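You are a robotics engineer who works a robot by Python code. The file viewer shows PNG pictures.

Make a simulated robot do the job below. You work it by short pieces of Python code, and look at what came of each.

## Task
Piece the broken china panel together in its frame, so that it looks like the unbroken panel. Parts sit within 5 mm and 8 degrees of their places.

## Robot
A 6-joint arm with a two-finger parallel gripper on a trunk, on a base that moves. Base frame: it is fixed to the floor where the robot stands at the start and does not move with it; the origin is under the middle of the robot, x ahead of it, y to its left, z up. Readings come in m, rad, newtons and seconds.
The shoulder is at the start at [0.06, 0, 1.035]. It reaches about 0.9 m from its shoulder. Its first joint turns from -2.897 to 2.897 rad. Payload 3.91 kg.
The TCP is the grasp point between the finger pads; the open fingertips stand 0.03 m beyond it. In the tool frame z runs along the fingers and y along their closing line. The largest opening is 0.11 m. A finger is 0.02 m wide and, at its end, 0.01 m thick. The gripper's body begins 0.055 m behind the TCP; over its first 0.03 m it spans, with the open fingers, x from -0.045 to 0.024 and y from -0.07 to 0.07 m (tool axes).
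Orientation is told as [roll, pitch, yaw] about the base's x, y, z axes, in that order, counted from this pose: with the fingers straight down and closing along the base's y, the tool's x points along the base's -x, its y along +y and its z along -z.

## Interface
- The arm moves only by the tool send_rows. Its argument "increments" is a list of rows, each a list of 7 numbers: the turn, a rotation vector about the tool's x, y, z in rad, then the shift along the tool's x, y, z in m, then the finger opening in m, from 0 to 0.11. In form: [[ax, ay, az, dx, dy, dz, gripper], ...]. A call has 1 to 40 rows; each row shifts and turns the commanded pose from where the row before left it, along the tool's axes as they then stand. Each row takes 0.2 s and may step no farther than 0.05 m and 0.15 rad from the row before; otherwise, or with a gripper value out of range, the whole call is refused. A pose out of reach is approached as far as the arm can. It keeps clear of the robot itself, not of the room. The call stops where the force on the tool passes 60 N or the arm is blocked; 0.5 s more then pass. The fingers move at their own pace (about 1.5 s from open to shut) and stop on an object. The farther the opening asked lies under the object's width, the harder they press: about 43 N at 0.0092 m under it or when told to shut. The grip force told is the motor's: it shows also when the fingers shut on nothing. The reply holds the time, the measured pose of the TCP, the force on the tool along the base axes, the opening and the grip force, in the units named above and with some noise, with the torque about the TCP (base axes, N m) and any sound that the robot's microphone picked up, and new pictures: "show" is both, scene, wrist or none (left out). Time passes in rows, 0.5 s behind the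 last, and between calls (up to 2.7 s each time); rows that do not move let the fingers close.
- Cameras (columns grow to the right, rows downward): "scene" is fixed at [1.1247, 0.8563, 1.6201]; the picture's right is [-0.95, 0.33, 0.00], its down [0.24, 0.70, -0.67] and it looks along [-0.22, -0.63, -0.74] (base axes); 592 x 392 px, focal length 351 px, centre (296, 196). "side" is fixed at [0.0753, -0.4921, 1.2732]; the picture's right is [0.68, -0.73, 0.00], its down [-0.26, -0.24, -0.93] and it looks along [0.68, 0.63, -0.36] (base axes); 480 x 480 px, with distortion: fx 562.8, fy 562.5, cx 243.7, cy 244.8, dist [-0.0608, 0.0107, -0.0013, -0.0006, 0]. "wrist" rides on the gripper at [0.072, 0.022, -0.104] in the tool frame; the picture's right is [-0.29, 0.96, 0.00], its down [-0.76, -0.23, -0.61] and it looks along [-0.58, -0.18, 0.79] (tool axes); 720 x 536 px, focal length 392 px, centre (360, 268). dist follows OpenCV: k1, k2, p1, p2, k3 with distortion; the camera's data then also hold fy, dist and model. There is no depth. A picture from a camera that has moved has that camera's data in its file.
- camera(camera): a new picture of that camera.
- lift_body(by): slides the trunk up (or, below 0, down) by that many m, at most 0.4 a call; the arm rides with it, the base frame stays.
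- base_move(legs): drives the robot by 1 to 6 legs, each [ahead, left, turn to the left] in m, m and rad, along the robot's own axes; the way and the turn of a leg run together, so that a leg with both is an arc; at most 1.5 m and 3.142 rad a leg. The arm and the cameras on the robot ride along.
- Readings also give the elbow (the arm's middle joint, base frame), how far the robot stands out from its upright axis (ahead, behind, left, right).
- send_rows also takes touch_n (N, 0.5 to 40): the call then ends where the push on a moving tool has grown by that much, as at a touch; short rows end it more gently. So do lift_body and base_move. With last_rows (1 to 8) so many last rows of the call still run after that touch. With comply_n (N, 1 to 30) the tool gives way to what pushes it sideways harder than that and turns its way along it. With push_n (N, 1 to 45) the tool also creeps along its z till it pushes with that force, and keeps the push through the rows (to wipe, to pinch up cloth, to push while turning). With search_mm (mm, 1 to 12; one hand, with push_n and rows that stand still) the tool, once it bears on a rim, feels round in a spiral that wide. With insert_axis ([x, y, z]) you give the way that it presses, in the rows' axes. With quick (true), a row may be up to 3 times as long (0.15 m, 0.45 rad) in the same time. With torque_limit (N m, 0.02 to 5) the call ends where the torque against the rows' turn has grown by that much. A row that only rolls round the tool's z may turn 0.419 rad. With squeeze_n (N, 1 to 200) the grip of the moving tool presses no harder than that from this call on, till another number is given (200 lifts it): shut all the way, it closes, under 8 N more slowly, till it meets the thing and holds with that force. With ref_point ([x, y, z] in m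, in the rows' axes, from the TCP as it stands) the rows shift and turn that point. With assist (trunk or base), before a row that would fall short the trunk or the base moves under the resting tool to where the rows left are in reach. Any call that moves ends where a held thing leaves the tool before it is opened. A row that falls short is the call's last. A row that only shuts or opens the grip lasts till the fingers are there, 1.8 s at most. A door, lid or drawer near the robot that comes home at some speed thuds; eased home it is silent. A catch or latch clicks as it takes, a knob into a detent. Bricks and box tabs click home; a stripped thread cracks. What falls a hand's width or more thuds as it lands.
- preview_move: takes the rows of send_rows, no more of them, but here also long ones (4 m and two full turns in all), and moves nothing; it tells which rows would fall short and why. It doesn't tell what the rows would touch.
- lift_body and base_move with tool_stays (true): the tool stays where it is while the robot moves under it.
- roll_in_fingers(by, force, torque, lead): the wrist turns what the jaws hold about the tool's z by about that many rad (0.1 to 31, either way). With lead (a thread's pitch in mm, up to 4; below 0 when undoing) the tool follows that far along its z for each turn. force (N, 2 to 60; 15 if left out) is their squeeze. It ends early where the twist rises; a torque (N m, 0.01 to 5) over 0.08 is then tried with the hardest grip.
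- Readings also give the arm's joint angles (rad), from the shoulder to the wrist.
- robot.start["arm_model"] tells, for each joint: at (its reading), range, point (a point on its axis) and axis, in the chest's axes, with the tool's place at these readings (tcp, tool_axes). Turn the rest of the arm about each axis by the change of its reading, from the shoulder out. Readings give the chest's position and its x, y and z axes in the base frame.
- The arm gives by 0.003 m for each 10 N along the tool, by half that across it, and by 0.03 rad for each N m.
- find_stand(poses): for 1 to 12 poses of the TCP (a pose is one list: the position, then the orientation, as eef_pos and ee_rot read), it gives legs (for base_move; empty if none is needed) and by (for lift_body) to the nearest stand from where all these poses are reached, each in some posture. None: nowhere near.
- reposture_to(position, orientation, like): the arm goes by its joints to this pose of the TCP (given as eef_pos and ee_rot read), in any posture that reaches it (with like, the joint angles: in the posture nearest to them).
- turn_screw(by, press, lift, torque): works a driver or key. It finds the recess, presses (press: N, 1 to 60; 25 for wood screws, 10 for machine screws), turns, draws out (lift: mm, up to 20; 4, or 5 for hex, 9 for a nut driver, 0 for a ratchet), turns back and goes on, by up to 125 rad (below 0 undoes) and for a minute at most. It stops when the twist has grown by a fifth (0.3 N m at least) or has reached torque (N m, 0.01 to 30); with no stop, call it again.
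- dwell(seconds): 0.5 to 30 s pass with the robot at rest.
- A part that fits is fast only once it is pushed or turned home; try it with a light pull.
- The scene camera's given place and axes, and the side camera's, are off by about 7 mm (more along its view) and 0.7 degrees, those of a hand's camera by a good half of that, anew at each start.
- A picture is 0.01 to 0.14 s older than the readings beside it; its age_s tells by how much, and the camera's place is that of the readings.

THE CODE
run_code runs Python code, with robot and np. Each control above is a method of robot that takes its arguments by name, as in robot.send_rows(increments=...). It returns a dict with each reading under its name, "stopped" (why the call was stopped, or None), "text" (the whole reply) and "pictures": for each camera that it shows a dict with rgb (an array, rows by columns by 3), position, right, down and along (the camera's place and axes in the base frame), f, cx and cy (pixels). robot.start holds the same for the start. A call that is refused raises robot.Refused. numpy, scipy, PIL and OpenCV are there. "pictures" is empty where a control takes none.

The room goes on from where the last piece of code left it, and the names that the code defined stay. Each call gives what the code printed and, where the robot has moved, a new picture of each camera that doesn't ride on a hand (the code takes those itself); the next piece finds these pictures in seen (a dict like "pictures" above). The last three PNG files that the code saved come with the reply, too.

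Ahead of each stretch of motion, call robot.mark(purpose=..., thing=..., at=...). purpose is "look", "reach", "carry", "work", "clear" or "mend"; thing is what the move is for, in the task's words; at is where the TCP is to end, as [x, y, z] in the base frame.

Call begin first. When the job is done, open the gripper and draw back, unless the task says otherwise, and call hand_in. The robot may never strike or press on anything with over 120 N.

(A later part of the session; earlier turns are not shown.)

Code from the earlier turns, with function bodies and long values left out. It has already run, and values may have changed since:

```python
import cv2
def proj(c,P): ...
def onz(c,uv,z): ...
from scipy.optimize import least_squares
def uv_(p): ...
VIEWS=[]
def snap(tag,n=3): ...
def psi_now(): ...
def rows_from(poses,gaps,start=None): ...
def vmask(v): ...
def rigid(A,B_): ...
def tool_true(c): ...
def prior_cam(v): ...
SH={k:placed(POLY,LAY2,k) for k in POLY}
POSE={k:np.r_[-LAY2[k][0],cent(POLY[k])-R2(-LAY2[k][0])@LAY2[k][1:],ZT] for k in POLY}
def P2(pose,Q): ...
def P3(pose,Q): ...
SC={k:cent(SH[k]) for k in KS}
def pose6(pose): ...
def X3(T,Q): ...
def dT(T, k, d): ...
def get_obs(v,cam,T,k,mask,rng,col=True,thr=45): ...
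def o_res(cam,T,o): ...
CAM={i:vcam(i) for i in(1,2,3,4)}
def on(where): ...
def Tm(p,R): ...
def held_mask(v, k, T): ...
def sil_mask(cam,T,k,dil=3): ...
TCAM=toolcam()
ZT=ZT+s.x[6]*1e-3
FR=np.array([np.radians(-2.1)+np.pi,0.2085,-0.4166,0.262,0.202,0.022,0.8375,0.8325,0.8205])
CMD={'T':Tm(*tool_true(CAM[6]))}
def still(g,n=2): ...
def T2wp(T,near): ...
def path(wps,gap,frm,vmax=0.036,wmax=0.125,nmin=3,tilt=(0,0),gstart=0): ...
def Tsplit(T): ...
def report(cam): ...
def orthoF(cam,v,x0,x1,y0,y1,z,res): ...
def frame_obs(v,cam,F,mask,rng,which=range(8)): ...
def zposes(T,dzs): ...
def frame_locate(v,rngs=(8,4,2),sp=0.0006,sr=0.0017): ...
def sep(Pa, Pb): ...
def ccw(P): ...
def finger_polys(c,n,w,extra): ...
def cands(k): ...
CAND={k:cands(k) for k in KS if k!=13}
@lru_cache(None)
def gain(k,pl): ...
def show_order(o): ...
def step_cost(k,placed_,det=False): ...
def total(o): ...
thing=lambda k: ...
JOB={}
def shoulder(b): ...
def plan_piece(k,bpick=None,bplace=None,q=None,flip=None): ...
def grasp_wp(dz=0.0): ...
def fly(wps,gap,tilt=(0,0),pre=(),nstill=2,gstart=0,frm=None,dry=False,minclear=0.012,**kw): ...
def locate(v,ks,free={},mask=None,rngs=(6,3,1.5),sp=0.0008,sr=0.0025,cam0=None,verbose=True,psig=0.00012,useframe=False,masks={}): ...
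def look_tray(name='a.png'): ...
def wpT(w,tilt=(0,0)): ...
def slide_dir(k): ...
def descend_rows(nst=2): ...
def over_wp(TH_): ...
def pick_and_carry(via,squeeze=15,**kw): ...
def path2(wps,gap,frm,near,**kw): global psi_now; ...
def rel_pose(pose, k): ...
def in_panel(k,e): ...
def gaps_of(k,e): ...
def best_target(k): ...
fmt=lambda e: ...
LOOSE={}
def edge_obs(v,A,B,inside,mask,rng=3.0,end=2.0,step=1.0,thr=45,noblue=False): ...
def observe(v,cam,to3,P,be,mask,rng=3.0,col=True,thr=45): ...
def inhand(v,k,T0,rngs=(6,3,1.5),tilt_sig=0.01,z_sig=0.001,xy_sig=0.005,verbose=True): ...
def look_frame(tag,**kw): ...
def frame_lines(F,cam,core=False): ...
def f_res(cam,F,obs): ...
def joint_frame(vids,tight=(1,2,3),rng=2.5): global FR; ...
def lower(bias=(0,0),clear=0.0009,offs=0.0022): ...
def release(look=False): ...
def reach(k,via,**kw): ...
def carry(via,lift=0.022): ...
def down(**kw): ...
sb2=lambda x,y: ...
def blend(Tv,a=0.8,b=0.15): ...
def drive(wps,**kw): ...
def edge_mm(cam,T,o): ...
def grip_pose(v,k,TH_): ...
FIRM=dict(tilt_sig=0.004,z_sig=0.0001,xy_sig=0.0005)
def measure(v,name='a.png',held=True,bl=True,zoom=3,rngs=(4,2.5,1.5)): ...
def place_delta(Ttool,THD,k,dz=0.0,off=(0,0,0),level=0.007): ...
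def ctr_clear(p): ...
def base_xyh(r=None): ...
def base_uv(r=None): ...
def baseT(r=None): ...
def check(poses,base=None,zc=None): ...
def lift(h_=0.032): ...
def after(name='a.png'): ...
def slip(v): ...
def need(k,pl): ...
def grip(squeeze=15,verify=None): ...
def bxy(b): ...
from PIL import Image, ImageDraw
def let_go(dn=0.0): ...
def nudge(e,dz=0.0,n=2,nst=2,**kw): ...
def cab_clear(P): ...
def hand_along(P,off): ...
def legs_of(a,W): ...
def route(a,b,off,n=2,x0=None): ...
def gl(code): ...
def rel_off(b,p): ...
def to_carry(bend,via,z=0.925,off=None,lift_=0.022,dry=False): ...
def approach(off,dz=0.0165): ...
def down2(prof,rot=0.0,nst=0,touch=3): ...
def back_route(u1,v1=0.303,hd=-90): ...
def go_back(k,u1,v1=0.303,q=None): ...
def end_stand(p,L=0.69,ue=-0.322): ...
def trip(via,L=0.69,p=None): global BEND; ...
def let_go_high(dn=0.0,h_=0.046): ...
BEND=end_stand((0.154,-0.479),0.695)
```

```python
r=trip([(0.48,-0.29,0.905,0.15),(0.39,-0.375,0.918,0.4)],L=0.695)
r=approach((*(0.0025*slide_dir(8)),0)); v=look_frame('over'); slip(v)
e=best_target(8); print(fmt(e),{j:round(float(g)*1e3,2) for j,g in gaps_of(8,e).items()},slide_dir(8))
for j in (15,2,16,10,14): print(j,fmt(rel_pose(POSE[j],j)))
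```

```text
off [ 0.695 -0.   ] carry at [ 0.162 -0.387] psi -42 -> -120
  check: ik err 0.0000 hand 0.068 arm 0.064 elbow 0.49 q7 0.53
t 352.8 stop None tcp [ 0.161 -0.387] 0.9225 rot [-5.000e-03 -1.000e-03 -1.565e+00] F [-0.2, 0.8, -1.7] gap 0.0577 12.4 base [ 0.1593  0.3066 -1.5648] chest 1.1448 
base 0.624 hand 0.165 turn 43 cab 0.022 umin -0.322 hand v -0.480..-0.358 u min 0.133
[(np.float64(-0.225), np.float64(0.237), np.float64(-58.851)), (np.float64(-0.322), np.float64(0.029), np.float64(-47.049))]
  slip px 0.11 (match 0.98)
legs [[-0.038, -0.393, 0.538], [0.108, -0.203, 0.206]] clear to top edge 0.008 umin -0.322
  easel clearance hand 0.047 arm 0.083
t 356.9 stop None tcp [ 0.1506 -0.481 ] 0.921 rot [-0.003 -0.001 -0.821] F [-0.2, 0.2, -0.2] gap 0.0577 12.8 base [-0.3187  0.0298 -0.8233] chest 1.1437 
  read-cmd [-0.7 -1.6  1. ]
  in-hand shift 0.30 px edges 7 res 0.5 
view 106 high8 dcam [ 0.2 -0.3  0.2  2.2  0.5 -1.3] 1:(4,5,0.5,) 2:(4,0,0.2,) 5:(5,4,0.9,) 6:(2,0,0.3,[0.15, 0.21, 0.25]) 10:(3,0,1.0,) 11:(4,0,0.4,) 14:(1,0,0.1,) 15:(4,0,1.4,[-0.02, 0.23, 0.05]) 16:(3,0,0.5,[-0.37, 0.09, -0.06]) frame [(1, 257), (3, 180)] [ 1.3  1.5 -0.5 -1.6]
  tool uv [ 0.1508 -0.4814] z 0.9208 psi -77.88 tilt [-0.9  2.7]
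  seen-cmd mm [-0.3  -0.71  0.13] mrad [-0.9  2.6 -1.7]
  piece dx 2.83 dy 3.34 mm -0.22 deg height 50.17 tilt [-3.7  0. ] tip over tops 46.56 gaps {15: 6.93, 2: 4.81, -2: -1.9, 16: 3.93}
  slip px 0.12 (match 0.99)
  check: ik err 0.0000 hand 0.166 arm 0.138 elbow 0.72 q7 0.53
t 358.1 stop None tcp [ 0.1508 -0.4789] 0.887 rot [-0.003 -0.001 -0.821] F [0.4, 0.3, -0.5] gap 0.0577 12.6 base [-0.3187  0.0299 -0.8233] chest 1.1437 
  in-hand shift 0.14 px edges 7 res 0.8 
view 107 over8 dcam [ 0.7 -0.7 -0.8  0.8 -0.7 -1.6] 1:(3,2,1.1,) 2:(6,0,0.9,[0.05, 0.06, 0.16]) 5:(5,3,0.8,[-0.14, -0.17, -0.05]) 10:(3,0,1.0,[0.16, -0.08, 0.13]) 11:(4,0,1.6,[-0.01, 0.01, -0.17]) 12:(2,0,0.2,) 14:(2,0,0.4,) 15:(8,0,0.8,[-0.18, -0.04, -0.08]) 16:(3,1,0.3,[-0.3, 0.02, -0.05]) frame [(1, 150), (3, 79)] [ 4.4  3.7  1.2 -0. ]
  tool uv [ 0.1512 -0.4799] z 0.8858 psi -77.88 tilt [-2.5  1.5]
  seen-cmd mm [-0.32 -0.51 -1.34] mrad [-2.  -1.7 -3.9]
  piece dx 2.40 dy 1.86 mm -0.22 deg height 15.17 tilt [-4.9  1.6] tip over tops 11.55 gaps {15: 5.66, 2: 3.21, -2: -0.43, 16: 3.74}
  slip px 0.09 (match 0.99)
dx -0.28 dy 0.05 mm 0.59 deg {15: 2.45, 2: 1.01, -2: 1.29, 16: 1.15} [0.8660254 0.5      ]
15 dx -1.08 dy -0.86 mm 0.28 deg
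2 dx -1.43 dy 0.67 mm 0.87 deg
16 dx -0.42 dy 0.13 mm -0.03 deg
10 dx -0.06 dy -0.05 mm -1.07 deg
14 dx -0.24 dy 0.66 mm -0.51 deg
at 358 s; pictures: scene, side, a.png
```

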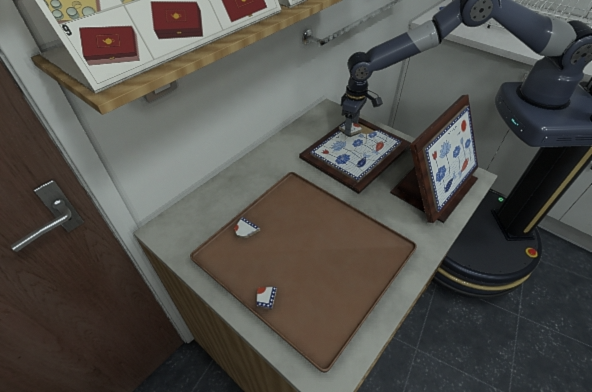

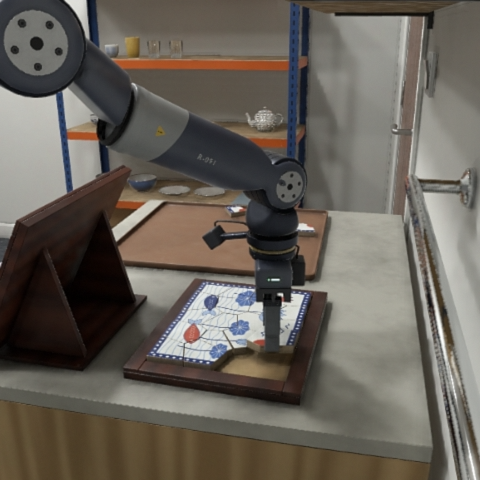

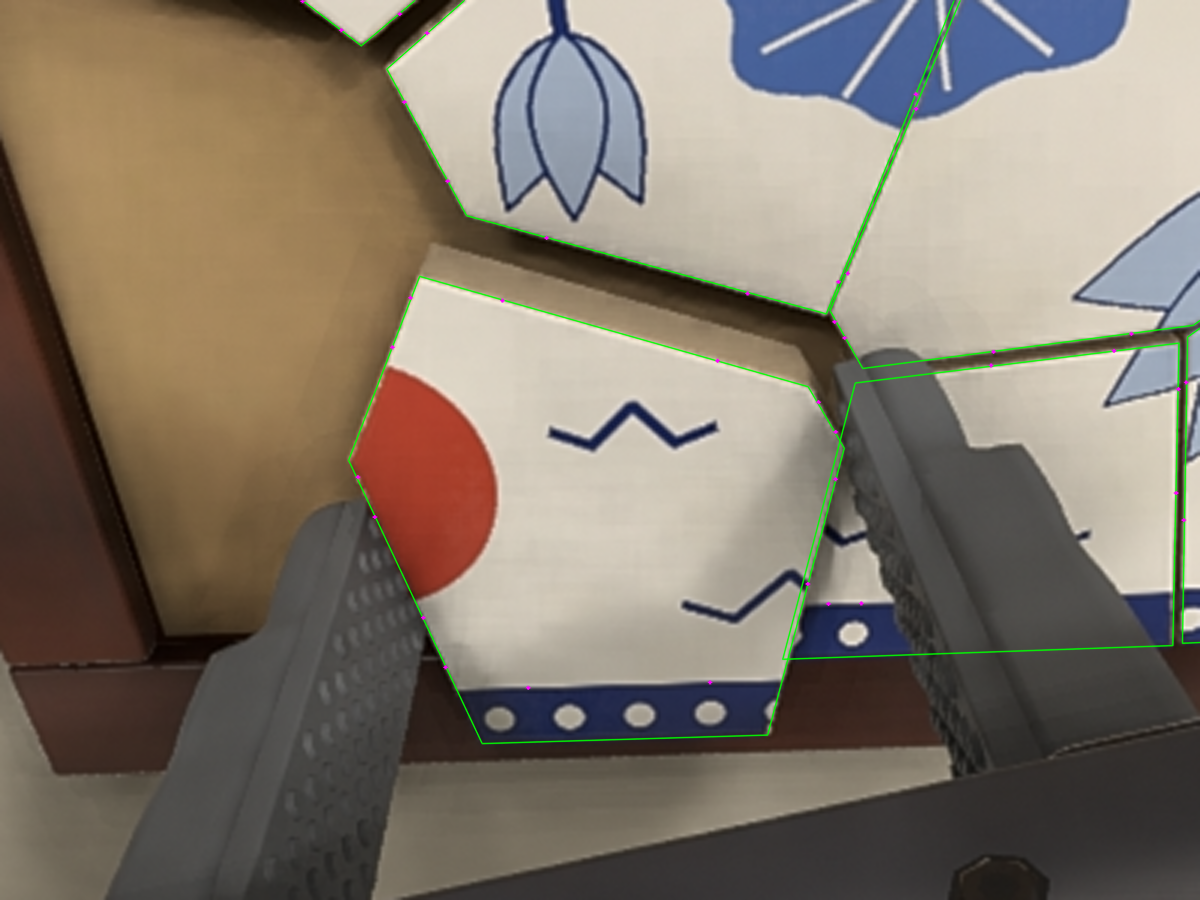

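```python
r=down2([(13.3,2.0,1.5),(11.5,1.8,1.3),(9.5,1.4,1.0),(8.2,0.5,0.3),(7.3,-0.1,-0.2),(6.5,-0.25,-0.3),(5.7,-0.25,-0.3),(5.15,-0.25,-0.3)],rot=0.3,nst=2)
```

```text
t 360.3 stop None tcp [ 0.1541 -0.4782] 0.8757 rot [-0.005 -0.001 -0.814] F [-0.1, 0.9, -1.0] gap 0.0577 12.9 base [-0.3187  0.0299 -0.8233] chest 1.1437 
  in-hand shift 0.22 px edges 7 res 0.7 
view 108 down8 dcam [ 0.  -0.9  0.1  4.3 -2.1 -0.6] 1:(3,0,1.1,) 2:(5,0,0.5,[-0.22, 0.02, 0.05]) 5:(6,1,0.4,) 10:(4,0,1.2,[0.02, -0.17, -0.11]) 11:(4,0,1.3,) 12:(2,0,0.1,) 14:(3,0,0.3,) 15:(7,0,0.9,) 16:(3,1,0.7,[-0.46, -0.03, -0.11]) 20:(4,0,0.2,) frame [(1, 90), (3, 119)] [4.2 4.2 3.4 2.1]
  tool uv [ 0.1534 -0.4781] z 0.8763 psi -77.36 tilt [0.5 1.3]
  seen-cmd mm [-0.53 -0.47  0.2 ] mrad [ 1.3 -1.6 -3.3]
  piece dx 0.19 dy -0.04 mm 0.30 deg height 5.59 tilt [-5.  -1.4] tip over tops 1.99 gaps {15: 2.8, 2: 0.96, -2: 1.47, 16: 1.77}
  slip px 0.08 (match 0.99)
{15: 'dx -1.01 dy -0.93 mm 0.23 deg', 2: 'dx -1.24 dy 0.55 mm 0.96 deg', 16: 'dx -0.42 dy 0.13 mm -0.03 deg'}
at 360 s; pictures: scene, side, a.png
```

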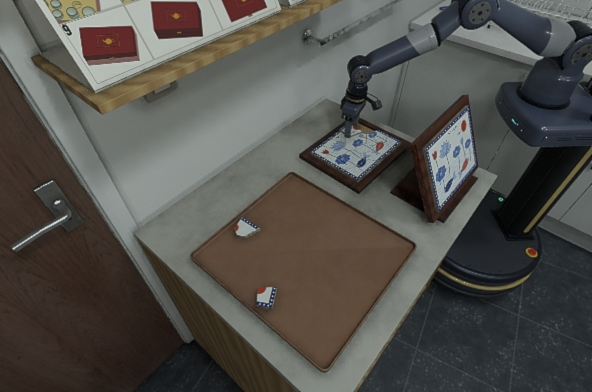

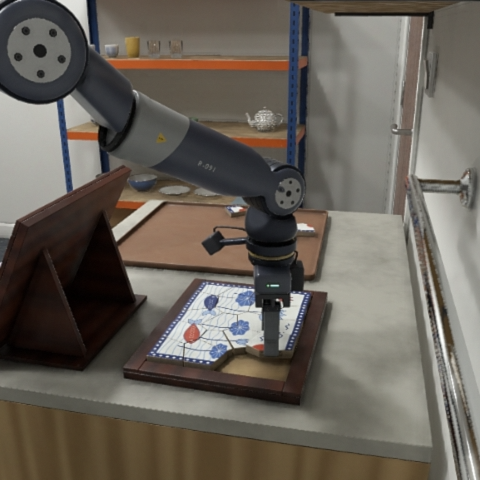

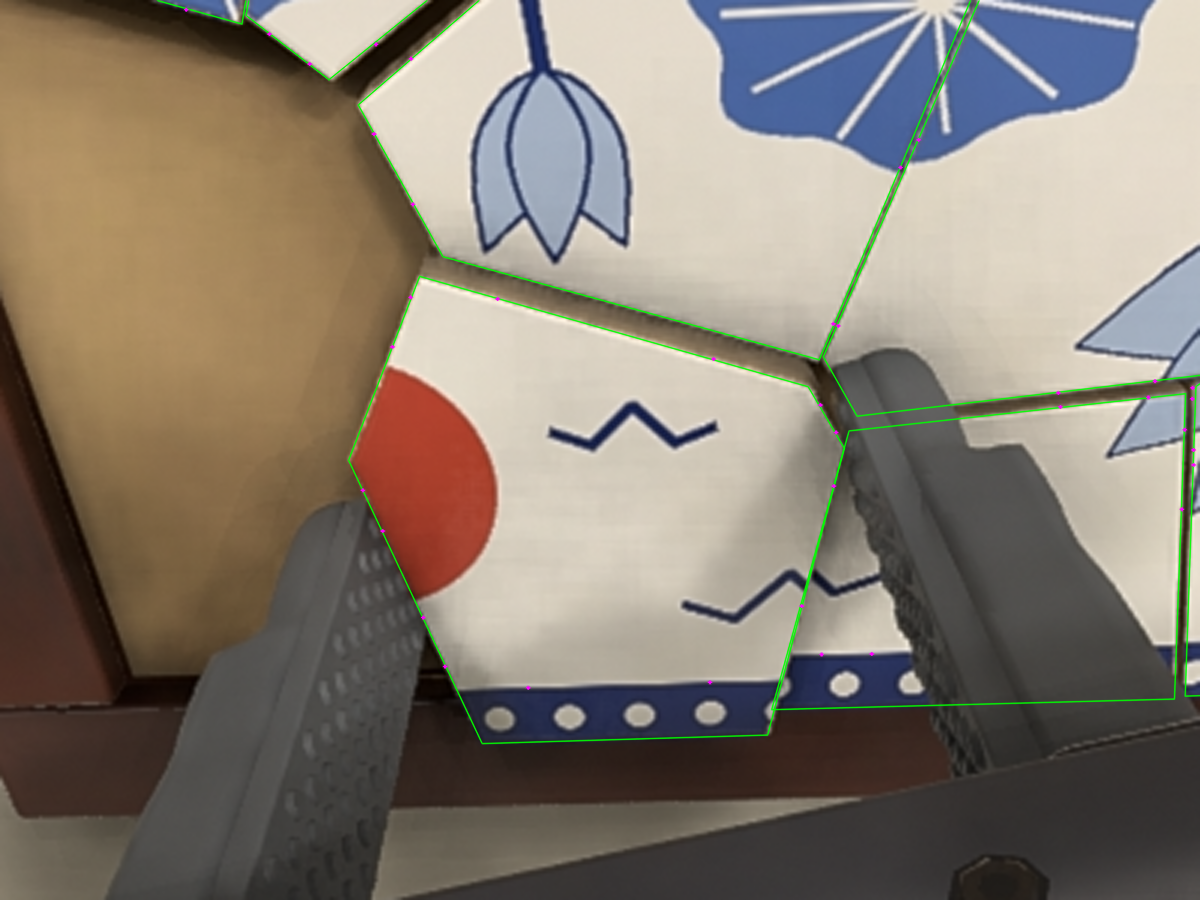

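```python
v=VIEWS[-1]; cam=CAM[v['i']]
def rect(hx,hy,z): return P3(np.r_[FR[:3],z],np.array([[hx,hy],[-hx,hy],[-hx,-hy],[hx,-hy]]))
def ovf(v,cam,box,k=3,name='a.png',gain=1.6):
    im=cv2.resize(np.clip(v['rgb'][box[1]:box[3],box[0]:box[2]]*gain,0,255).astype(np.uint8),None,fx=k,fy=k,interpolation=cv2.INTER_CUBIC)
    for R_,col in[(rect(FR[3]/2,FR[4]/2,FR[6]),(0,255,0)),(rect(FR[3]/2,FR[4]/2,FR[7]),(0,255,255)),(rect(FR[3]/2+FR[5],FR[4]/2+FR[5],FR[6]),(255,0,255))]:
        for i in range(4):
            X=R_[i]+(R_[(i+1)%4]-R_[i])*np.linspace(0,1,60)[:,None]; X=X[(X-cam['position'])@cam['along']>0.03]
            if len(X):
                for p_ in (proj(cam,X)-box[:2]+0.5)*k: 
                    if np.abs(p_).max()<1e4: cv2.circle(im,(int(p_[0]),int(p_[1])),1,col,-1)
    Image.fromarray(im).save(name)
ovf(v,cam,(60,0,460,340))
```

```text
at 360 s; pictures: a.png
```

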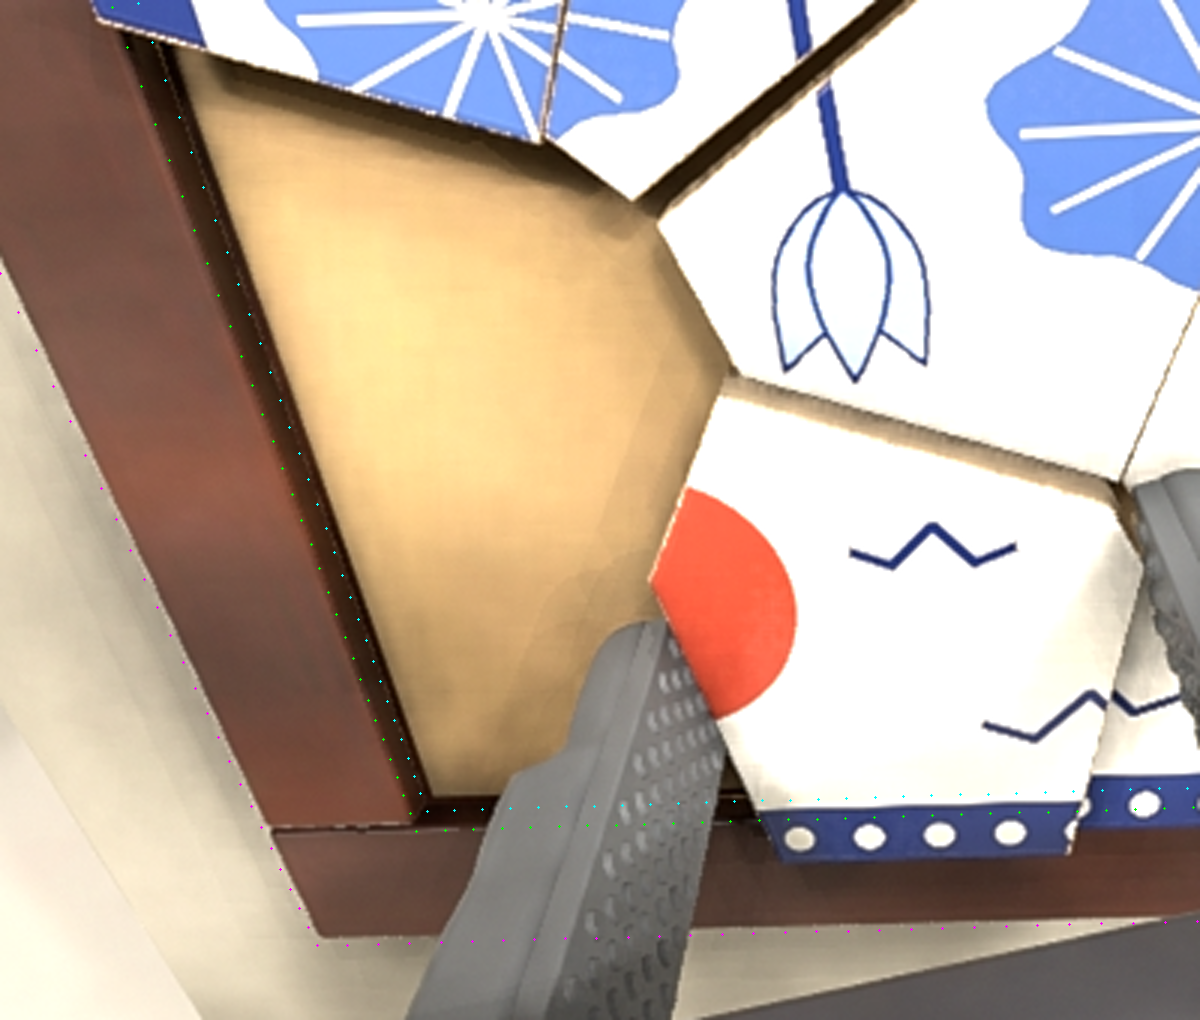

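```python
r=let_go_high(dn=0.0003); LOOSE.update({16:0.002,15:0.001,2:0.001}); v=after()
pl=set(on('frame'))
for q in [q for q in sorted(CAND[17],key=lambda q:q['cost'])][:25]:
    a=np.degrees(np.arctan2(q['n'][1],q['n'][0]))-90
    print(q['kind'],round(q['w']*1e3,1),round(q['cost'],2),q['blk']&pl,round(q['rim']*1e3,1),P2(POSE[17],q['c']).round(4),P2(FR,q['c']).round(3),'psi %.0f %.0f'%((a+np.degrees(POSE[17][0])+180)%360-180,(a+np.degrees(FR[0])+180)%360-180))
q=step_cost(17,pl,True)[2]; c_=P2(POSE[17],q['c'])
for vb in (0.283,0.286,0.289,0.292):
    print(vb,end=' '); check([Tsplit(wpT((*c_,z,-86))) for z in (0.90,0.88,0.863)],base=bxy([c_[0],vb,-np.pi/2]))
```

```text
t 363.1 stop None tcp [ 0.1557 -0.4782] 0.9239 rot [-0.005 -0.001 -0.814] F [-0.2, -0.4, 0.8] gap 0.0637 0.1 base [-0.3186  0.0298 -0.8233] chest 1.1437 
view 109 after8 dcam [-1.  -0.8 -0.2  1.3  0.8 -1.5] 1:(5,6,0.4,) 2:(5,0,0.6,) 5:(5,2,0.9,) 6:(2,0,0.6,[-0.04, 0.09, 0.23]) 8:(7,4,0.4,[0.14, 0.55, 0.18]) 10:(3,0,0.5,) 11:(5,0,1.3,) 12:(2,0,0.1,) 14:(2,0,0.5,) 15:(8,0,0.7,) 16:(4,2,1.1,[-0.45, 0.0, -0.02]) frame [(1, 259), (3, 223)] [ 2.3  2.1  0.4 -1.2]
  tool uv [ 0.1545 -0.4781] z 0.9225 psi -77.40 tilt [-1.2  4.6]
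  seen-cmd mm [0.89 0.   0.53] mrad [-0.6  1.9 -3.5]
   {8: 'dx -0.19 dy -0.45 mm 0.65 deg', 15: 'dx -1.04 dy -0.89 mm 0.34 deg', 2: 'dx -1.28 dy 0.51 mm 0.95 deg', 16: 'dx -0.03 dy -0.09 mm -0.07 deg'} gaps {15: 2.25, 2: 0.66, -2: 1.77, 16: 0.84}
e5-v2 55.4 0.04 {8, 2} 34.7 [ 0.6977 -0.4608] [ 0.105 -0.444] psi 94 88
e5-v2 55.4 0.06 {8, 2} 36.7 [ 0.6976 -0.4588] [ 0.105 -0.442] psi 94 88
e5-v2 55.4 0.06 {8, 2} 32.7 [ 0.6978 -0.4628] [ 0.105 -0.446] psi 94 88
e5-v2 55.4 0.09 {8, 2} 30.7 [ 0.698  -0.4648] [ 0.105 -0.448] psi 94 88
e5-v2 55.4 0.24 {8, 2} 38.7 [ 0.6974 -0.4568] [ 0.105 -0.44 ] psi 94 88
e5-v2 55.4 0.27 {8, 2} 28.8 [ 0.6981 -0.4668] [ 0.105 -0.45 ] psi 94 88
w2-5(23) 54.5 0.92 {2, 10} 34.9 [ 0.6942 -0.4526] [ 0.103 -0.436] psi -75 -81
e4-v0 63.0 0.96 {14} -4.7 [ 0.6842 -0.4649] [ 0.091 -0.447] psi -12 -18
w2-5(23) 53.7 1.02 {2, 10} 37.0 [ 0.6936 -0.4506] [ 0.102 -0.434] psi -75 -81
w2-5(23) 52.9 1.12 {2, 10} 39.0 [ 0.6931 -0.4487] [ 0.102 -0.432] psi -75 -81
w2-5(23) 52.1 1.22 {2, 10} 41.0 [ 0.6926 -0.4468] [ 0.102 -0.43 ] psi -75 -81
0.283   check: ik err 0.0000 hand 0.363 arm 0.312 elbow 0.23 q7 0.07
0.286   check: ik err 0.0000 hand 0.363 arm 0.311 elbow 0.19 q7 0.07
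0.289   check: ik err 0.0000 hand 0.363 arm 0.309 elbow 0.14 q7 0.07
0.292   check: ik err 0.0000 hand 0.363 arm 0.307 elbow 0.08 q7 0.07
at 363 s; pictures: scene, side, a.png
```

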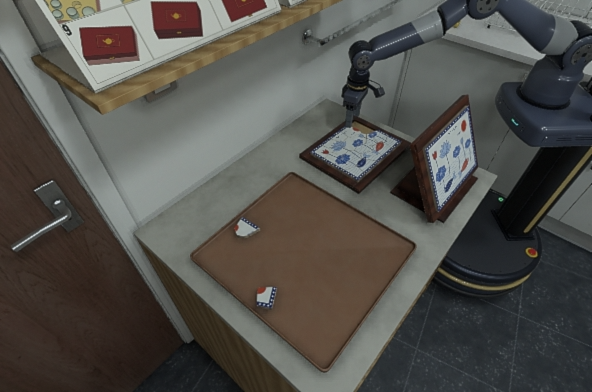

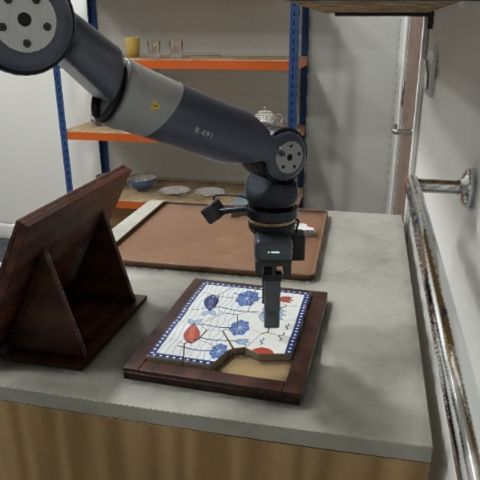

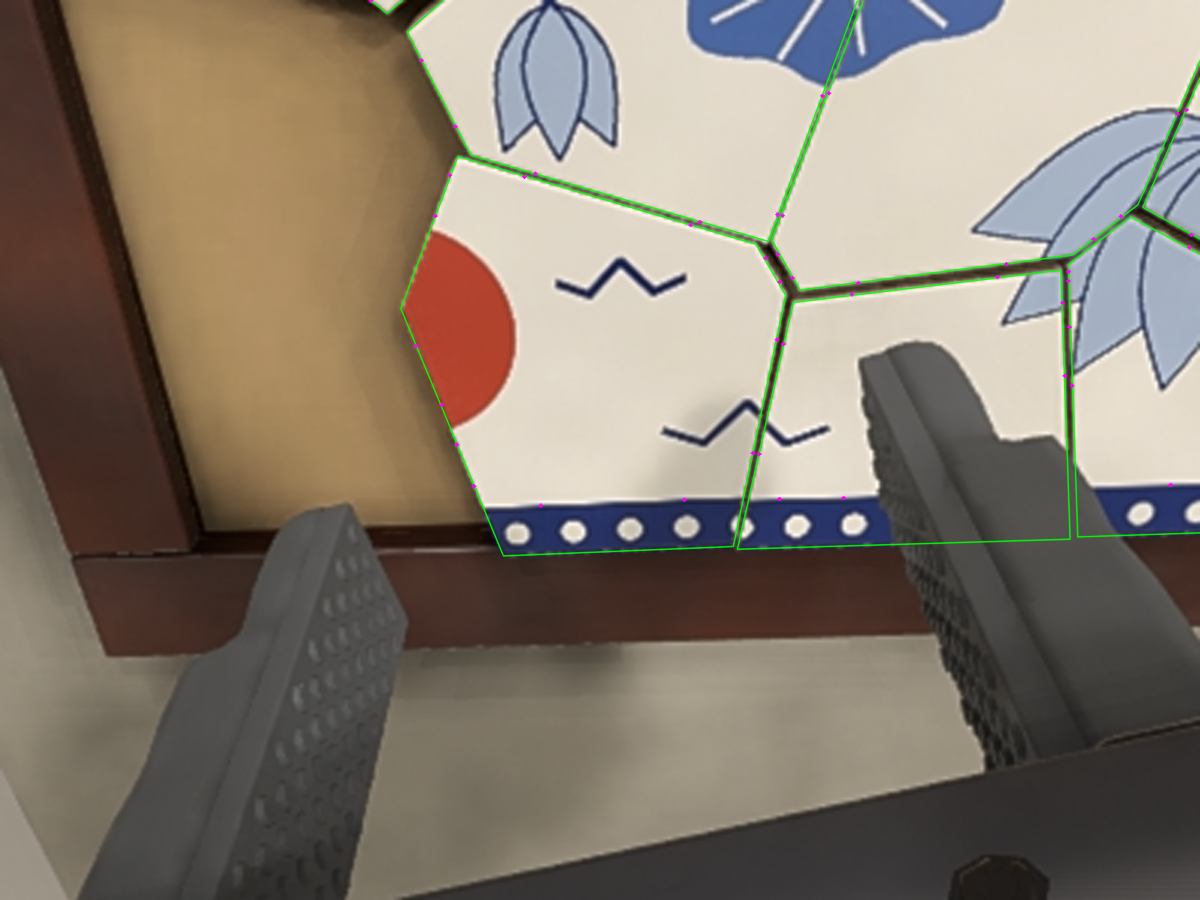

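```python
Q17=sorted(CAND[17],key=lambda q:q['cost'])[1]; c17=P2(POSE[17],Q17['c']); print(c17)
r=go_back(17,0.36,0.302,q=Q17)
r=drive([(c17[0],0.2855,-90)],minc=-0.012)
plan_piece(17,q=Q17,bplace=np.array([0.105,0.287,-np.pi/2]))
w=grasp_wp(0.016); ps=np.degrees(psi_now())
poses=fly([w],JOB['open'],dry=True); poses+=[Tsplit(wpT(grasp_wp(0.0)))]
pv=robot.preview_move(increments=rows_from(poses,[JOB['open']]*len(poses),Tsplit(CMD['T']))); print(pv['text'] if isinstance(pv,dict) else pv)
```

```text
[ 0.69756552 -0.4588068 ]
base 0.829 hand 0.362 turn 43 cab 0.021 umin -0.319 hand v -0.478..-0.347 u min 0.138
[(np.float64(-0.227), np.float64(0.242), np.float64(-58.391)), (np.float64(0.36), np.float64(0.302), np.float64(-90.0))]
legs [[-0.114, 0.202, -0.196], [0.103, 0.589, -0.552]] clear to top edge 0.008 umin -0.319
  easel clearance hand 0.038 arm 0.076
t 367.8 stop None tcp [ 0.3569 -0.3917] 0.9223 rot [-4.000e-03 -1.000e-03 -1.562e+00] F [-0.3, 0.7, -0.9] gap 0.0637 0.1 base [ 0.3552  0.3025 -1.5717] chest 1.1453 
  read-cmd [ 0.7  0.2 -0.1]
legs [[0.017, 0.342, 0.001]] clear to top edge 0.008 umin 0.355
  easel clearance hand 0.127 arm 0.092
t 369.9 stop None tcp [ 0.7012 -0.4074] 0.9233 rot [-0.007 -0.002 -1.558] F [0.1, 0.5, 0.6] gap 0.0637 0.1 base [ 0.6957  0.2858 -1.5686] chest 1.1446 
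  read-cmd [1.2 1.8 1. ]
17 e5-v2 w 55.4 DROP pick [ 0.698 -0.459] reach 0.685 place [ 0.105 -0.442] reach 0.669 
  opts [[1589.0, 0.0, -266.0, 88.0, 176.0, -178.0], [41.0, 180.0, -86.0, -92.0, -4.0, 2.0]]
  check: ik err 0.0000 hand 0.319 arm 0.316 elbow 0.27 q7 0.49
every row is in reach
at 370 s; pictures: scene, side
```

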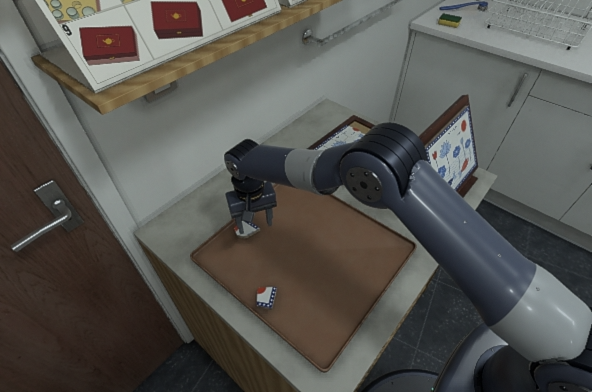

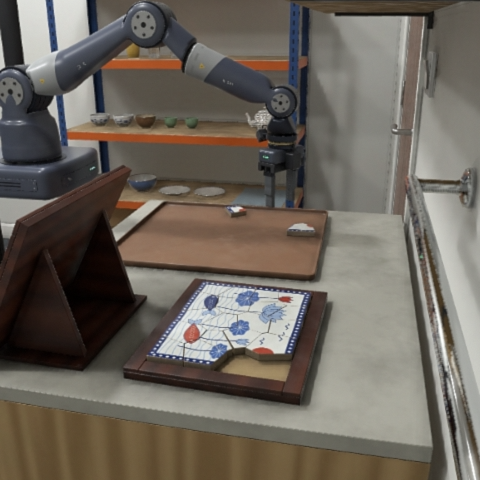

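```python
r=reach(17,via=[],q=Q17,bplace=np.array([0.105,0.287,-np.pi/2])); v=look_tray()
```

```text
17 e5-v2 w 55.4 DROP pick [ 0.698 -0.459] reach 0.685 place [ 0.105 -0.442] reach 0.669 
  opts [[1589.0, 0.0, -266.0, 88.0, 176.0, -178.0], [41.0, 180.0, -86.0, -92.0, -4.0, 2.0]]
  check: ik err 0.0000 hand 0.319 arm 0.316 elbow 0.27 q7 0.49
t 371.9 stop None tcp [ 0.6992 -0.4576] 0.8791 rot [-0.007 -0.001 -0.968] F [0.4, -0.5, 0.3] gap 0.069 0.1 base [ 0.6958  0.2866 -1.5686] chest 1.1438 
view 110 pre17 dcam [ 1.2 -0.1  0.7  2.1  5.7  0.5] 17:(7,5,0.8,) frame [] []
  tool uv [ 0.698  -0.4583] z 0.8792 psi -86.23 tilt [-2.9 10.9]
  seen-cmd mm [ 0.46  0.5  -0.17] mrad [-2.9 10.9 -1. ]
at 372 s; pictures: scene, side, a.png
```

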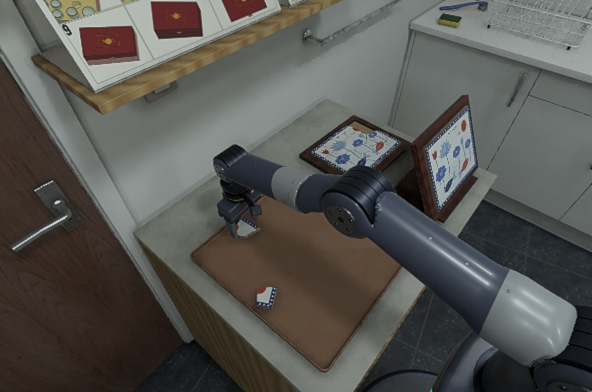

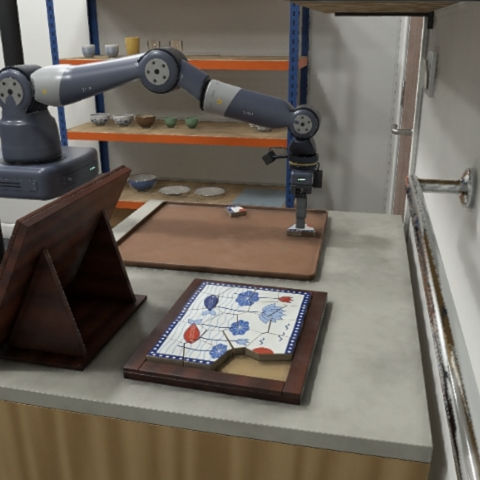

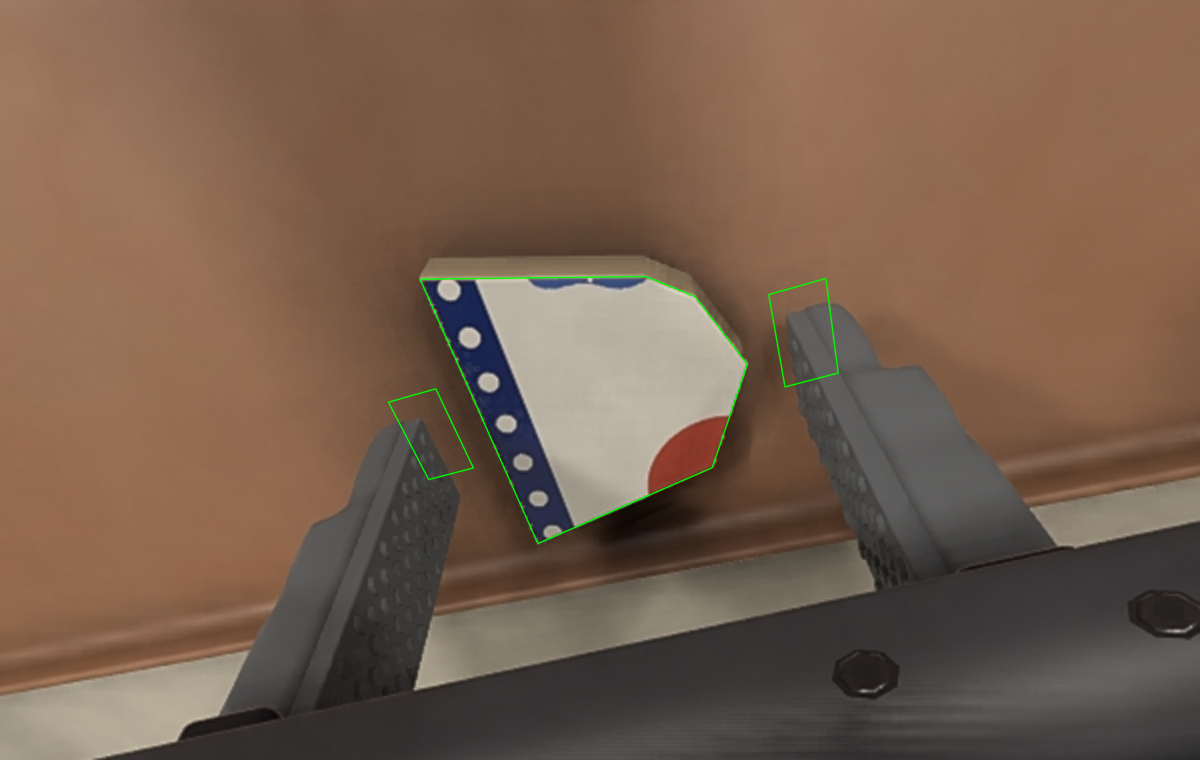

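```python
grip()
```

```text
t 373.5 stop None tcp [ 0.6989 -0.4598] 0.8638 rot [-0.006 -0.001 -0.969] F [0.7, 1.2, 0.2] gap 0.069 0.1 base [ 0.6959  0.2866 -1.5686] chest 1.1438 
  height error -0.81 mm
t 375.4 stop None tcp [ 0.698  -0.4586] 0.8633 rot [-0.004 -0.003 -0.972] F [1.1, 0.3, 2.0] gap 0.0551 12.5 base [ 0.6959  0.2866 -1.5686] chest 1.1438 
view 112 grip17 dcam [ 0.   0.   0.6 -0.2 15.8  0. ] 17:(7,5,0.8,[-1.99, -0.15, 0.11]) frame [] []
  tool uv [ 0.696  -0.4585] z 0.8634 psi -86.37 tilt [-4.1 17.5]
  in hand: centre [-1.18 -4.67 26.14] normal [  6.4 -16.8] moved on closing [-2.17  1.18] -0.0 edges [(0, '', [-0.02, 0.01]), (1, '', [0.01, -0.02]), (2, '', [-0.03, 0.03]), (3, '', [0.01, -0.06]), (4, '', [0.07, -0.08]), (4, 'c', [-0.19, -0.2]), (5, '', [0.04, 0.06])]
  seen-cmd mm [-1.47  0.21 -0.58] mrad [-4.2 17.4 -6.2]
  depth 3.86
at 375 s; pictures: scene, side, b.png
```

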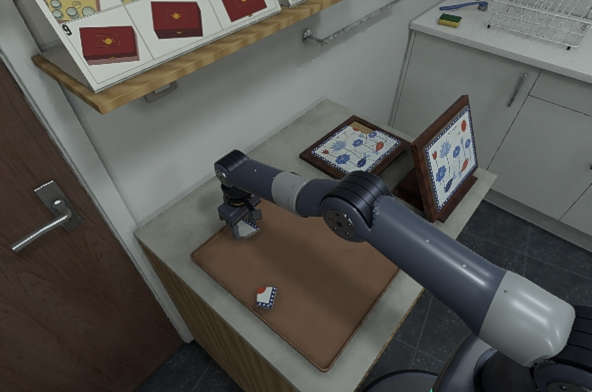

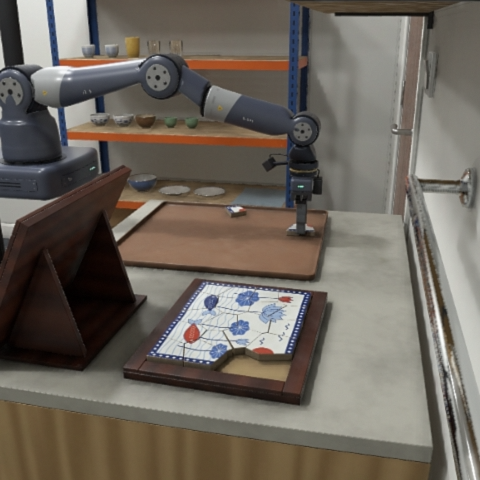

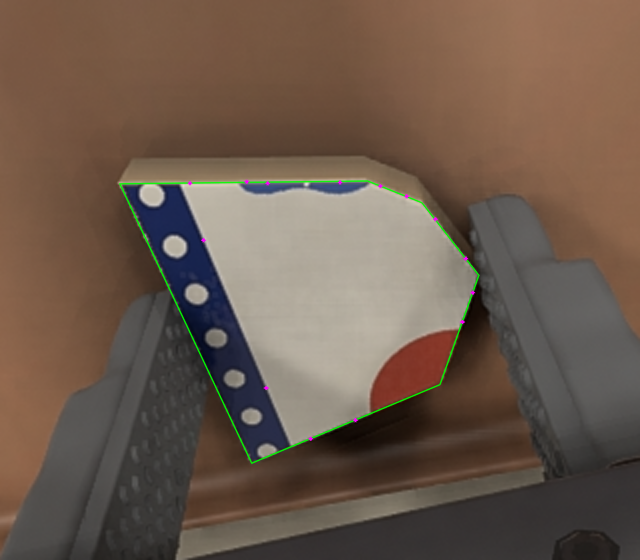

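```python
print(FIRM)
for vi in (70,72,110,111,112):
    v=[x for x in VIEWS if x['i']==vi][0]
    cam,T,ob=locate(v,[17]+([14] if vi==70 else []),free={17:0.002},sp=0.0008,sr=0.0008)
    o=[o for o in ob if o['k']==17][0]; print('   ',o['e'],o_res(cam,T[17],o).round(1))
```

```text
{'tilt_sig': 0.004, 'z_sig': 0.0001, 'xy_sig': 0.0005}
view 70 pre14 dcam [-0.1  0.3  2.4 -0.2 -0.1 -0. ] 17:(4,0,1.2,[0.46, -1.81, 0.48]) frame [] []
  tool uv [ 0.6833 -0.3754] z 0.8819 psi -151.62 tilt [3.3 4.1]
    [0 1 2 3] [-1.5  1.4 -0.3 -0.6  0.9  2.6 -0.9 -1.5]
view 72 grip14 dcam [ 0.2  0.1 -0.5 -0.1 -0.3  0. ] 17:(6,0,0.7,[-1.11, -0.96, -0.07]) frame [] []
  tool uv [ 0.6806 -0.3751] z 0.8637 psi -152.14 tilt [ 0.7 -2.5]
    [0 1 2 3 4 5] [-0.2 -0.6  2.7 -1.   7.7  0.   0.7 -2.1 -0.7 -0.8  0.7  0.1]
view 110 pre17 dcam [0.  0.  0.4 0.3 0.9 0. ] 17:(7,5,1.3,[-0.07, -0.2, 0.05]) frame [] []
  tool uv [ 0.6973 -0.458 ] z 0.8792 psi -86.25 tilt [-4.6  6.1]
    [0 1 2 3 4 4 5] [ 1.4  2.1 -0.4 -1.3  1.1 -1.5 -2.5 -2.8  2.4  3.1 -1.8 -1.5  1.8  0.5
 -0.2  1.3  0.3  1.  -0.9  0.9 -1.   0.4 -2.  -1.1]
view 111 at17 dcam [-0.1  0.1 -1.2 -0.   1.2 -0. ] 17:(7,5,1.1,[0.41, -0.66, 0.08]) frame [] []
  tool uv [ 0.6977 -0.4594] z 0.8625 psi -86.28 tilt [-4.3  6. ]
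    [0 1 2 3 4 4 5] [ 1.1  1.8  0.6 -0.4  0.9 -1.1 -0.8 -2.9  1.9 -1.6 -1.4 -1.1  1.5  0.5
  0.6  3.1 -0.   2.2 -0.4  1.7 -0.5  0.8 -1.3 -0.6]
view 112 grip17 dcam [ 0.   0.   0.2 -0.3  1.   0. ] 17:(7,3,0.9,) frame [] []
  tool uv [ 0.6973 -0.4593] z 0.8634 psi -86.37 tilt [-4.3  2.7]
    [0 1 2 3 4 4 5] [ 0.7  1.7  0.6  0.8 -1.6 -1.   0.2 -1.3  4.8  0.4 -0.9 -0.8  0.8  0.5
  0.8  6.2 -1.5  2.3 -1.5  0.8]
at 375 s; pictures: none, as the robot has not moved
```

```python
v=[x for x in VIEWS if x['i']==112][0]; k=17
mask=vmask(v)&~sil_mask(TCAM,JOB['TH'],k,4)|held_mask(v,k,JOB['TH'])
cam,T,ob=locate(v,[17],free={17:0.004},mask=mask,rngs=(5,3,1.5),sp=0.0006,sr=0.0008)
Tv=Tm(*tool_true(cam)); old=JOB['TH'].copy(); JOB['TH']=np.linalg.inv(Tv)@T[17]; JOB['TH_ref'],_=inhand(v,k,JOB['TH'],rngs=(2.5,1.5),verbose=False,**FIRM)
print((X3(JOB['TH'],SC[k])[0]*1e3).round(2),(JOB['TH'][:2,2]*1e3).round(1),'was',(X3(old,SC[k])[0]*1e3).round(2))
blend(Tv,a=0.8,b=0.15)
w,tl=over_wp(JOB['TH']); print(w,tl)
b=np.array([0.11,0.288,-np.pi/2]); check([Tsplit(wpT((w[0],w[1],z,w[3]))) for z in (0.90,0.885,0.875)],base=bxy(b))
```

```text
view 112 grip17 dcam [ 0.   0.   0.6 -0.  15.9  0. ] 17:(7,5,0.7,[-2.01, -0.14, 0.12]) frame [] []
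  tool uv [ 0.696  -0.4585] z 0.8635 psi -86.38 tilt [-4.  17.6]
[-1.18 -4.67 26.15] [  6.6 -16.8] was [-1.18 -4.67 26.14]
  seen-cmd mm [-0.35 -0.07 -0.24] mrad [-3.6 15.8 -5.6]
(np.float64(0.10363981336961277), np.float64(-0.4442604106326947), np.float64(0.8868483343968342), np.float64(-92.28046994276544)) [0.01675289 0.00660914]
  check: ik err 0.0000 hand 0.135 arm 0.044 elbow 0.39 q7 0.03
at 375 s; pictures: none, as the robot has not moved
```

```python
for vi in (110,111,112):
    v=[x for x in VIEWS if x['i']==vi][0]; c0=prior_cam(v); Tt=Tm(*tool_true(c0)); cam=CAM[vi]
    X=onz(c0,proj(TCAM,X3(JOB['TH'],SH[17])),ZT) if vi==112 else P3(np.r_[POSE[17][:3],ZT],SH[17])
    th,t=rigid(SH[17],uv_(X)); T0=np.linalg.inv(Tt)@pose6(np.r_[th,t,ZT])
    if vi!=112:
        _,TT,_=locate(v,[17],free={17:0.003},sp=0.0008,sr=0.0008,verbose=False); T0=np.linalg.inv(Tm(*tool_true(CAM[vi])))@TT[17]
    T1,o=inhand(v,17,T0,rngs=(3,1.5),tilt_sig=0.05,z_sig=0.003)
    Tw=Tt@T1; print(vi,'world normal',(Tw[:2,2]*1e3).round(1),'z',X3(Tw,SC[17])[0,2].round(4),v['r']['ee_rot'],o_res(TCAM,T1,o).round(1))
```

```text
inhand 17 d [-0.05 -0.06  0.16 -7.71 -9.63 -3.94] edges [(0, 40), (1, 26), (2, 33), (3, 22), (4, 24), (4, 76), (5, 131)] dots 5 res 0.4 3.3 centre [-2.6  -4.67 41.98] normal [  9.2 -15.4] sd [0.05 0.03 0.11 2.9  2.48 1.35]
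110 world normal [-12.7   3.8] z 0.8368 [-0.007, -0.001, -0.968] [-0.5  0.1 -0.2 -0.3  2.2  0.1 -0.3 -3.3  1.3  2.2 -2.2 -1.8  1.1  1.
 -0.7 -0.1  0.2 -0.3 -0.5  0.1 -0.1  0.2 -0.5 -0.4]
inhand 17 d [-0.01 -0.04  0.03 -8.81 -5.45 -2.85] edges [(0, 43), (1, 26), (2, 40), (3, 24), (4, 27), (4, 84), (5, 139)] dots 5 res 0.4 2.5 centre [-1.83 -4.88 25.24] normal [  5.3 -16.2] sd [0.04 0.03 0.09 2.41 2.15 1.15]
111 world normal [-11.5  -0.5] z 0.8386 [-0.006, -0.001, -0.969] [-0.1 -0.  -0.2 -0.5  2.1  0.6  0.1 -2.5  0.1 -2.  -1.5 -1.3  0.8  0.9
 -0.   1.5 -0.3  0.7 -0.3  0.4  0.1  0.  -0.3 -0.8]
inhand 17 d [ -0.12  -0.08   0.35 -15.11 -11.29  -4.75] edges [(0, 42), (1, 27), (2, 42), (3, 23), (4, 29), (4, 84), (5, 140)] dots 5 res 0.7 2.7 centre [-1.19 -4.69 26.18] normal [  8.9 -18.7] sd [0.04 0.02 0.09 2.49 2.35 1.25]
112 world normal [-18.8   0.7] z 0.837 [-0.004, -0.003, -0.972] [-0.8 -0.4  0.5 -0.5 -0.4  1.1  0.4 -1.3  1.7 -2.7 -1.7 -1.7  0.9  1.5
  0.3  1.1 -0.3  0.7 -1.3  0.  -0.7 -0.5  0.  -0.7]
at 375 s; pictures: none, as the robot has not moved
```

```python
v=[x for x in VIEWS if x['i']==112][0]; c0=prior_cam(v); Tt=Tm(*tool_true(c0)); k=17
X=onz(c0,proj(TCAM,X3(JOB['TH'],SH[17])),ZT); th,t=rigid(SH[17],uv_(X)); T0=np.linalg.inv(Tt)@pose6(np.r_[th,t,ZT])
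o=get_obs(v,TCAM,JOB['TH'],k,held_mask(v,k,JOB['TH']),1.5,col=True,thr=28)
s=least_squares(lambda x:np.r_[o_res(TCAM,dT(T0,k,np.r_[x[:3],0,0,x[3]]*1e-3),o),x[2]/0.5],np.zeros(4),loss='soft_l1',f_scale=2)
TH17=dT(T0,k,np.r_[s.x[:3],0,0,s.x[3]]*1e-3); print(s.x.round(2),(X3(TH17,SC[k])[0]*1e3).round(2),(TH17[:2,2]*1e3).round(1),np.abs(X3(TH17,SH[k])-X3(JOB['TH'],SH[k])).max(0)*1e3)
JOB['TH']=TH17; JOB['TH_ref'],_=inhand(v,k,TH17,rngs=(2.5,1.5),verbose=False,**FIRM)
# commanded pose: position from the fit, orientation as commanded before the biased blends
Tg=wpT(grasp_wp()); Tn=Tt.copy(); Tn[2,3]+=ZT-X3(Tt@TH17,SC[k])[0,2]
print('cmd tilt now',(CMD['T'][:2,2]*1e3).round(1),'read',(Tt[:2,2]*1e3).round(1),(Tn[:3,3]-CMD['T'][:3,3])*1e3)
w,tl=over_wp(JOB['TH']); print(w,tl)
```

```text
[-0.11 -0.    0.26  1.46] [-1.18 -4.61 26.09] [-2.3 -3.6] [0.16545457 0.23417764 0.66608752]
cmd tilt now [-4.1 -1. ] read [-1.7 -4. ] [ 1.54778403 -0.04770286 -0.05134367]
(np.float64(0.10323750209329513), np.float64(-0.4439921645787763), np.float64(0.8868456484771721), np.float64(-91.9761422814061)) [ 0.00361714 -0.00232573]
at 375 s; pictures: none, as the robot has not moved
```

```python
CMD['T'][:3,3]=Tn[:3,3]
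bq=np.array([0.105,0.289,-np.pi/2]); r=to_carry(bq,[],z=0.912,lift_=0.02)
v=snap('carry17'); assert slip(v)<0.6
r=drive([(0.105,0.289,-90)],minc=-0.012); v=look_frame('high'); slip(v)
print(slide_dir(17))
r=approach((*(0.003*slide_dir(17)),0)); v=look_frame('over'); slip(v)
e=best_target(17); print(fmt(e),{j:round(float(g)*1e3,2) for j,g in gaps_of(17,e).items()},slide_dir(17))
for j in (8,2,10,14): print(j,fmt(rel_pose(POSE[j],j)))
```

```text
off [ 0.733 -0.002] carry at [ 0.696 -0.446] psi -86 -> -92
  check: ik err 0.0000 hand 0.347 arm 0.313 elbow 0.24 q7 0.06
t 376.6 stop None tcp [ 0.6967 -0.4457] 0.9121 rot [ 0.    -0.003 -1.062] F [-0.9, 0.0, -0.2] gap 0.0551 12.6 base [ 0.6959  0.2865 -1.5686] chest 1.1438 
  slip px 0.02 (match 0.99)
legs [[-0.003, -0.591, -0.002]] clear to top edge 0.009 umin 0.105
  easel clearance hand 0.135 arm 0.072
t 380.0 stop None tcp [ 0.1078 -0.4448] 0.9115 rot [-1.000e-03 -1.000e-03 -1.065e+00] F [-0.5, 0.1, -1.1] gap 0.0551 12.1 base [ 0.1102  0.2885 -1.5729] chest 1.1466 
  read-cmd [ 0.9  0.1 -0.5]
  in-hand shift 0.21 px edges 7 res 0.9 
view 114 high17 dcam [-0.5 -0.7  0.6  3.  -0.9 -1.6] 2:(5,0,1.0,) 5:(4,2,0.8,) 8:(5,0,0.8,) 10:(4,0,0.9,[-0.0, 0.03, 0.18]) 11:(3,0,0.6,) 12:(1,0,0.2,) 14:(4,4,0.7,) 15:(8,0,1.6,) 16:(4,4,0.5,) 20:(3,0,0.2,) frame [(1, 254), (3, 275)] [0.2 0.7 1.1 0.6]
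  tool uv [ 0.1065 -0.4441] z 0.9121 psi -91.87 tilt [ 1.6 -0.3]
  seen-cmd mm [-1.04  0.59  0.41] mrad [ 1.6 -0.3  3.9]
  piece dx -1.15 dy 0.96 mm 0.10 deg height 41.69 tilt [-2.3 -5.3] tip over tops 37.79 gaps {8: -0.43, 2: 1.3, 10: 1.18, 14: 1.03, -1: 2.94}
  slip px 0.00 (match 0.99)
[0.90630779 0.42261826]
  check: ik err 0.0000 hand 0.135 arm 0.055 elbow 0.41 q7 0.03
t 381.3 stop None tcp [ 0.1041 -0.4446] 0.8878 rot [-1.000e-03 -1.000e-03 -1.065e+00] F [-0.4, 0.3, -0.8] gap 0.0551 12.7 base [ 0.1104  0.2885 -1.5728] chest 1.1466 
  in-hand shift 0.14 px edges 7 res 1.0 
view 115 over17 dcam [-0.8 -1.1 -0.5  3.  -0.6  0.3] 2:(6,0,1.0,) 5:(3,0,0.3,) 8:(5,0,0.7,) 10:(4,0,1.0,) 14:(4,4,0.6,) 15:(6,0,1.6,) 16:(4,4,0.5,) 20:(3,0,0.4,[0.0, 0.17, -0.06]) frame [(1, 261)] [0.1 1.5]
  tool uv [ 0.103  -0.4446] z 0.8870 psi -91.81 tilt [ 1.9 -1.2]
  seen-cmd mm [ 0.2  -0.42  0.11] mrad [ 3.7 -2.2  2.8]
  piece dx 2.36 dy 1.61 mm 0.16 deg height 16.59 tilt [-3.2 -5.6] tip over tops 12.69 gaps {8: 2.39, 2: 4.78, 10: 3.83, 14: 2.66, -1: -0.61}
  slip px 0.02 (match 0.99)
dx 0.16 dy 0.32 mm -0.12 deg {8: 0.97, 2: 2.24, 10: 1.5, 14: 0.85, -1: 1.62} [0.90630779 0.42261826]
8 dx -0.16 dy -0.43 mm 0.55 deg
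2 dx -1.26 dy 0.56 mm 0.98 deg
10 dx 0.09 dy 0.06 mm -0.93 deg
14 dx -0.16 dy 0.73 mm -0.41 deg
at 381 s; pictures: scene, side, a.png
```

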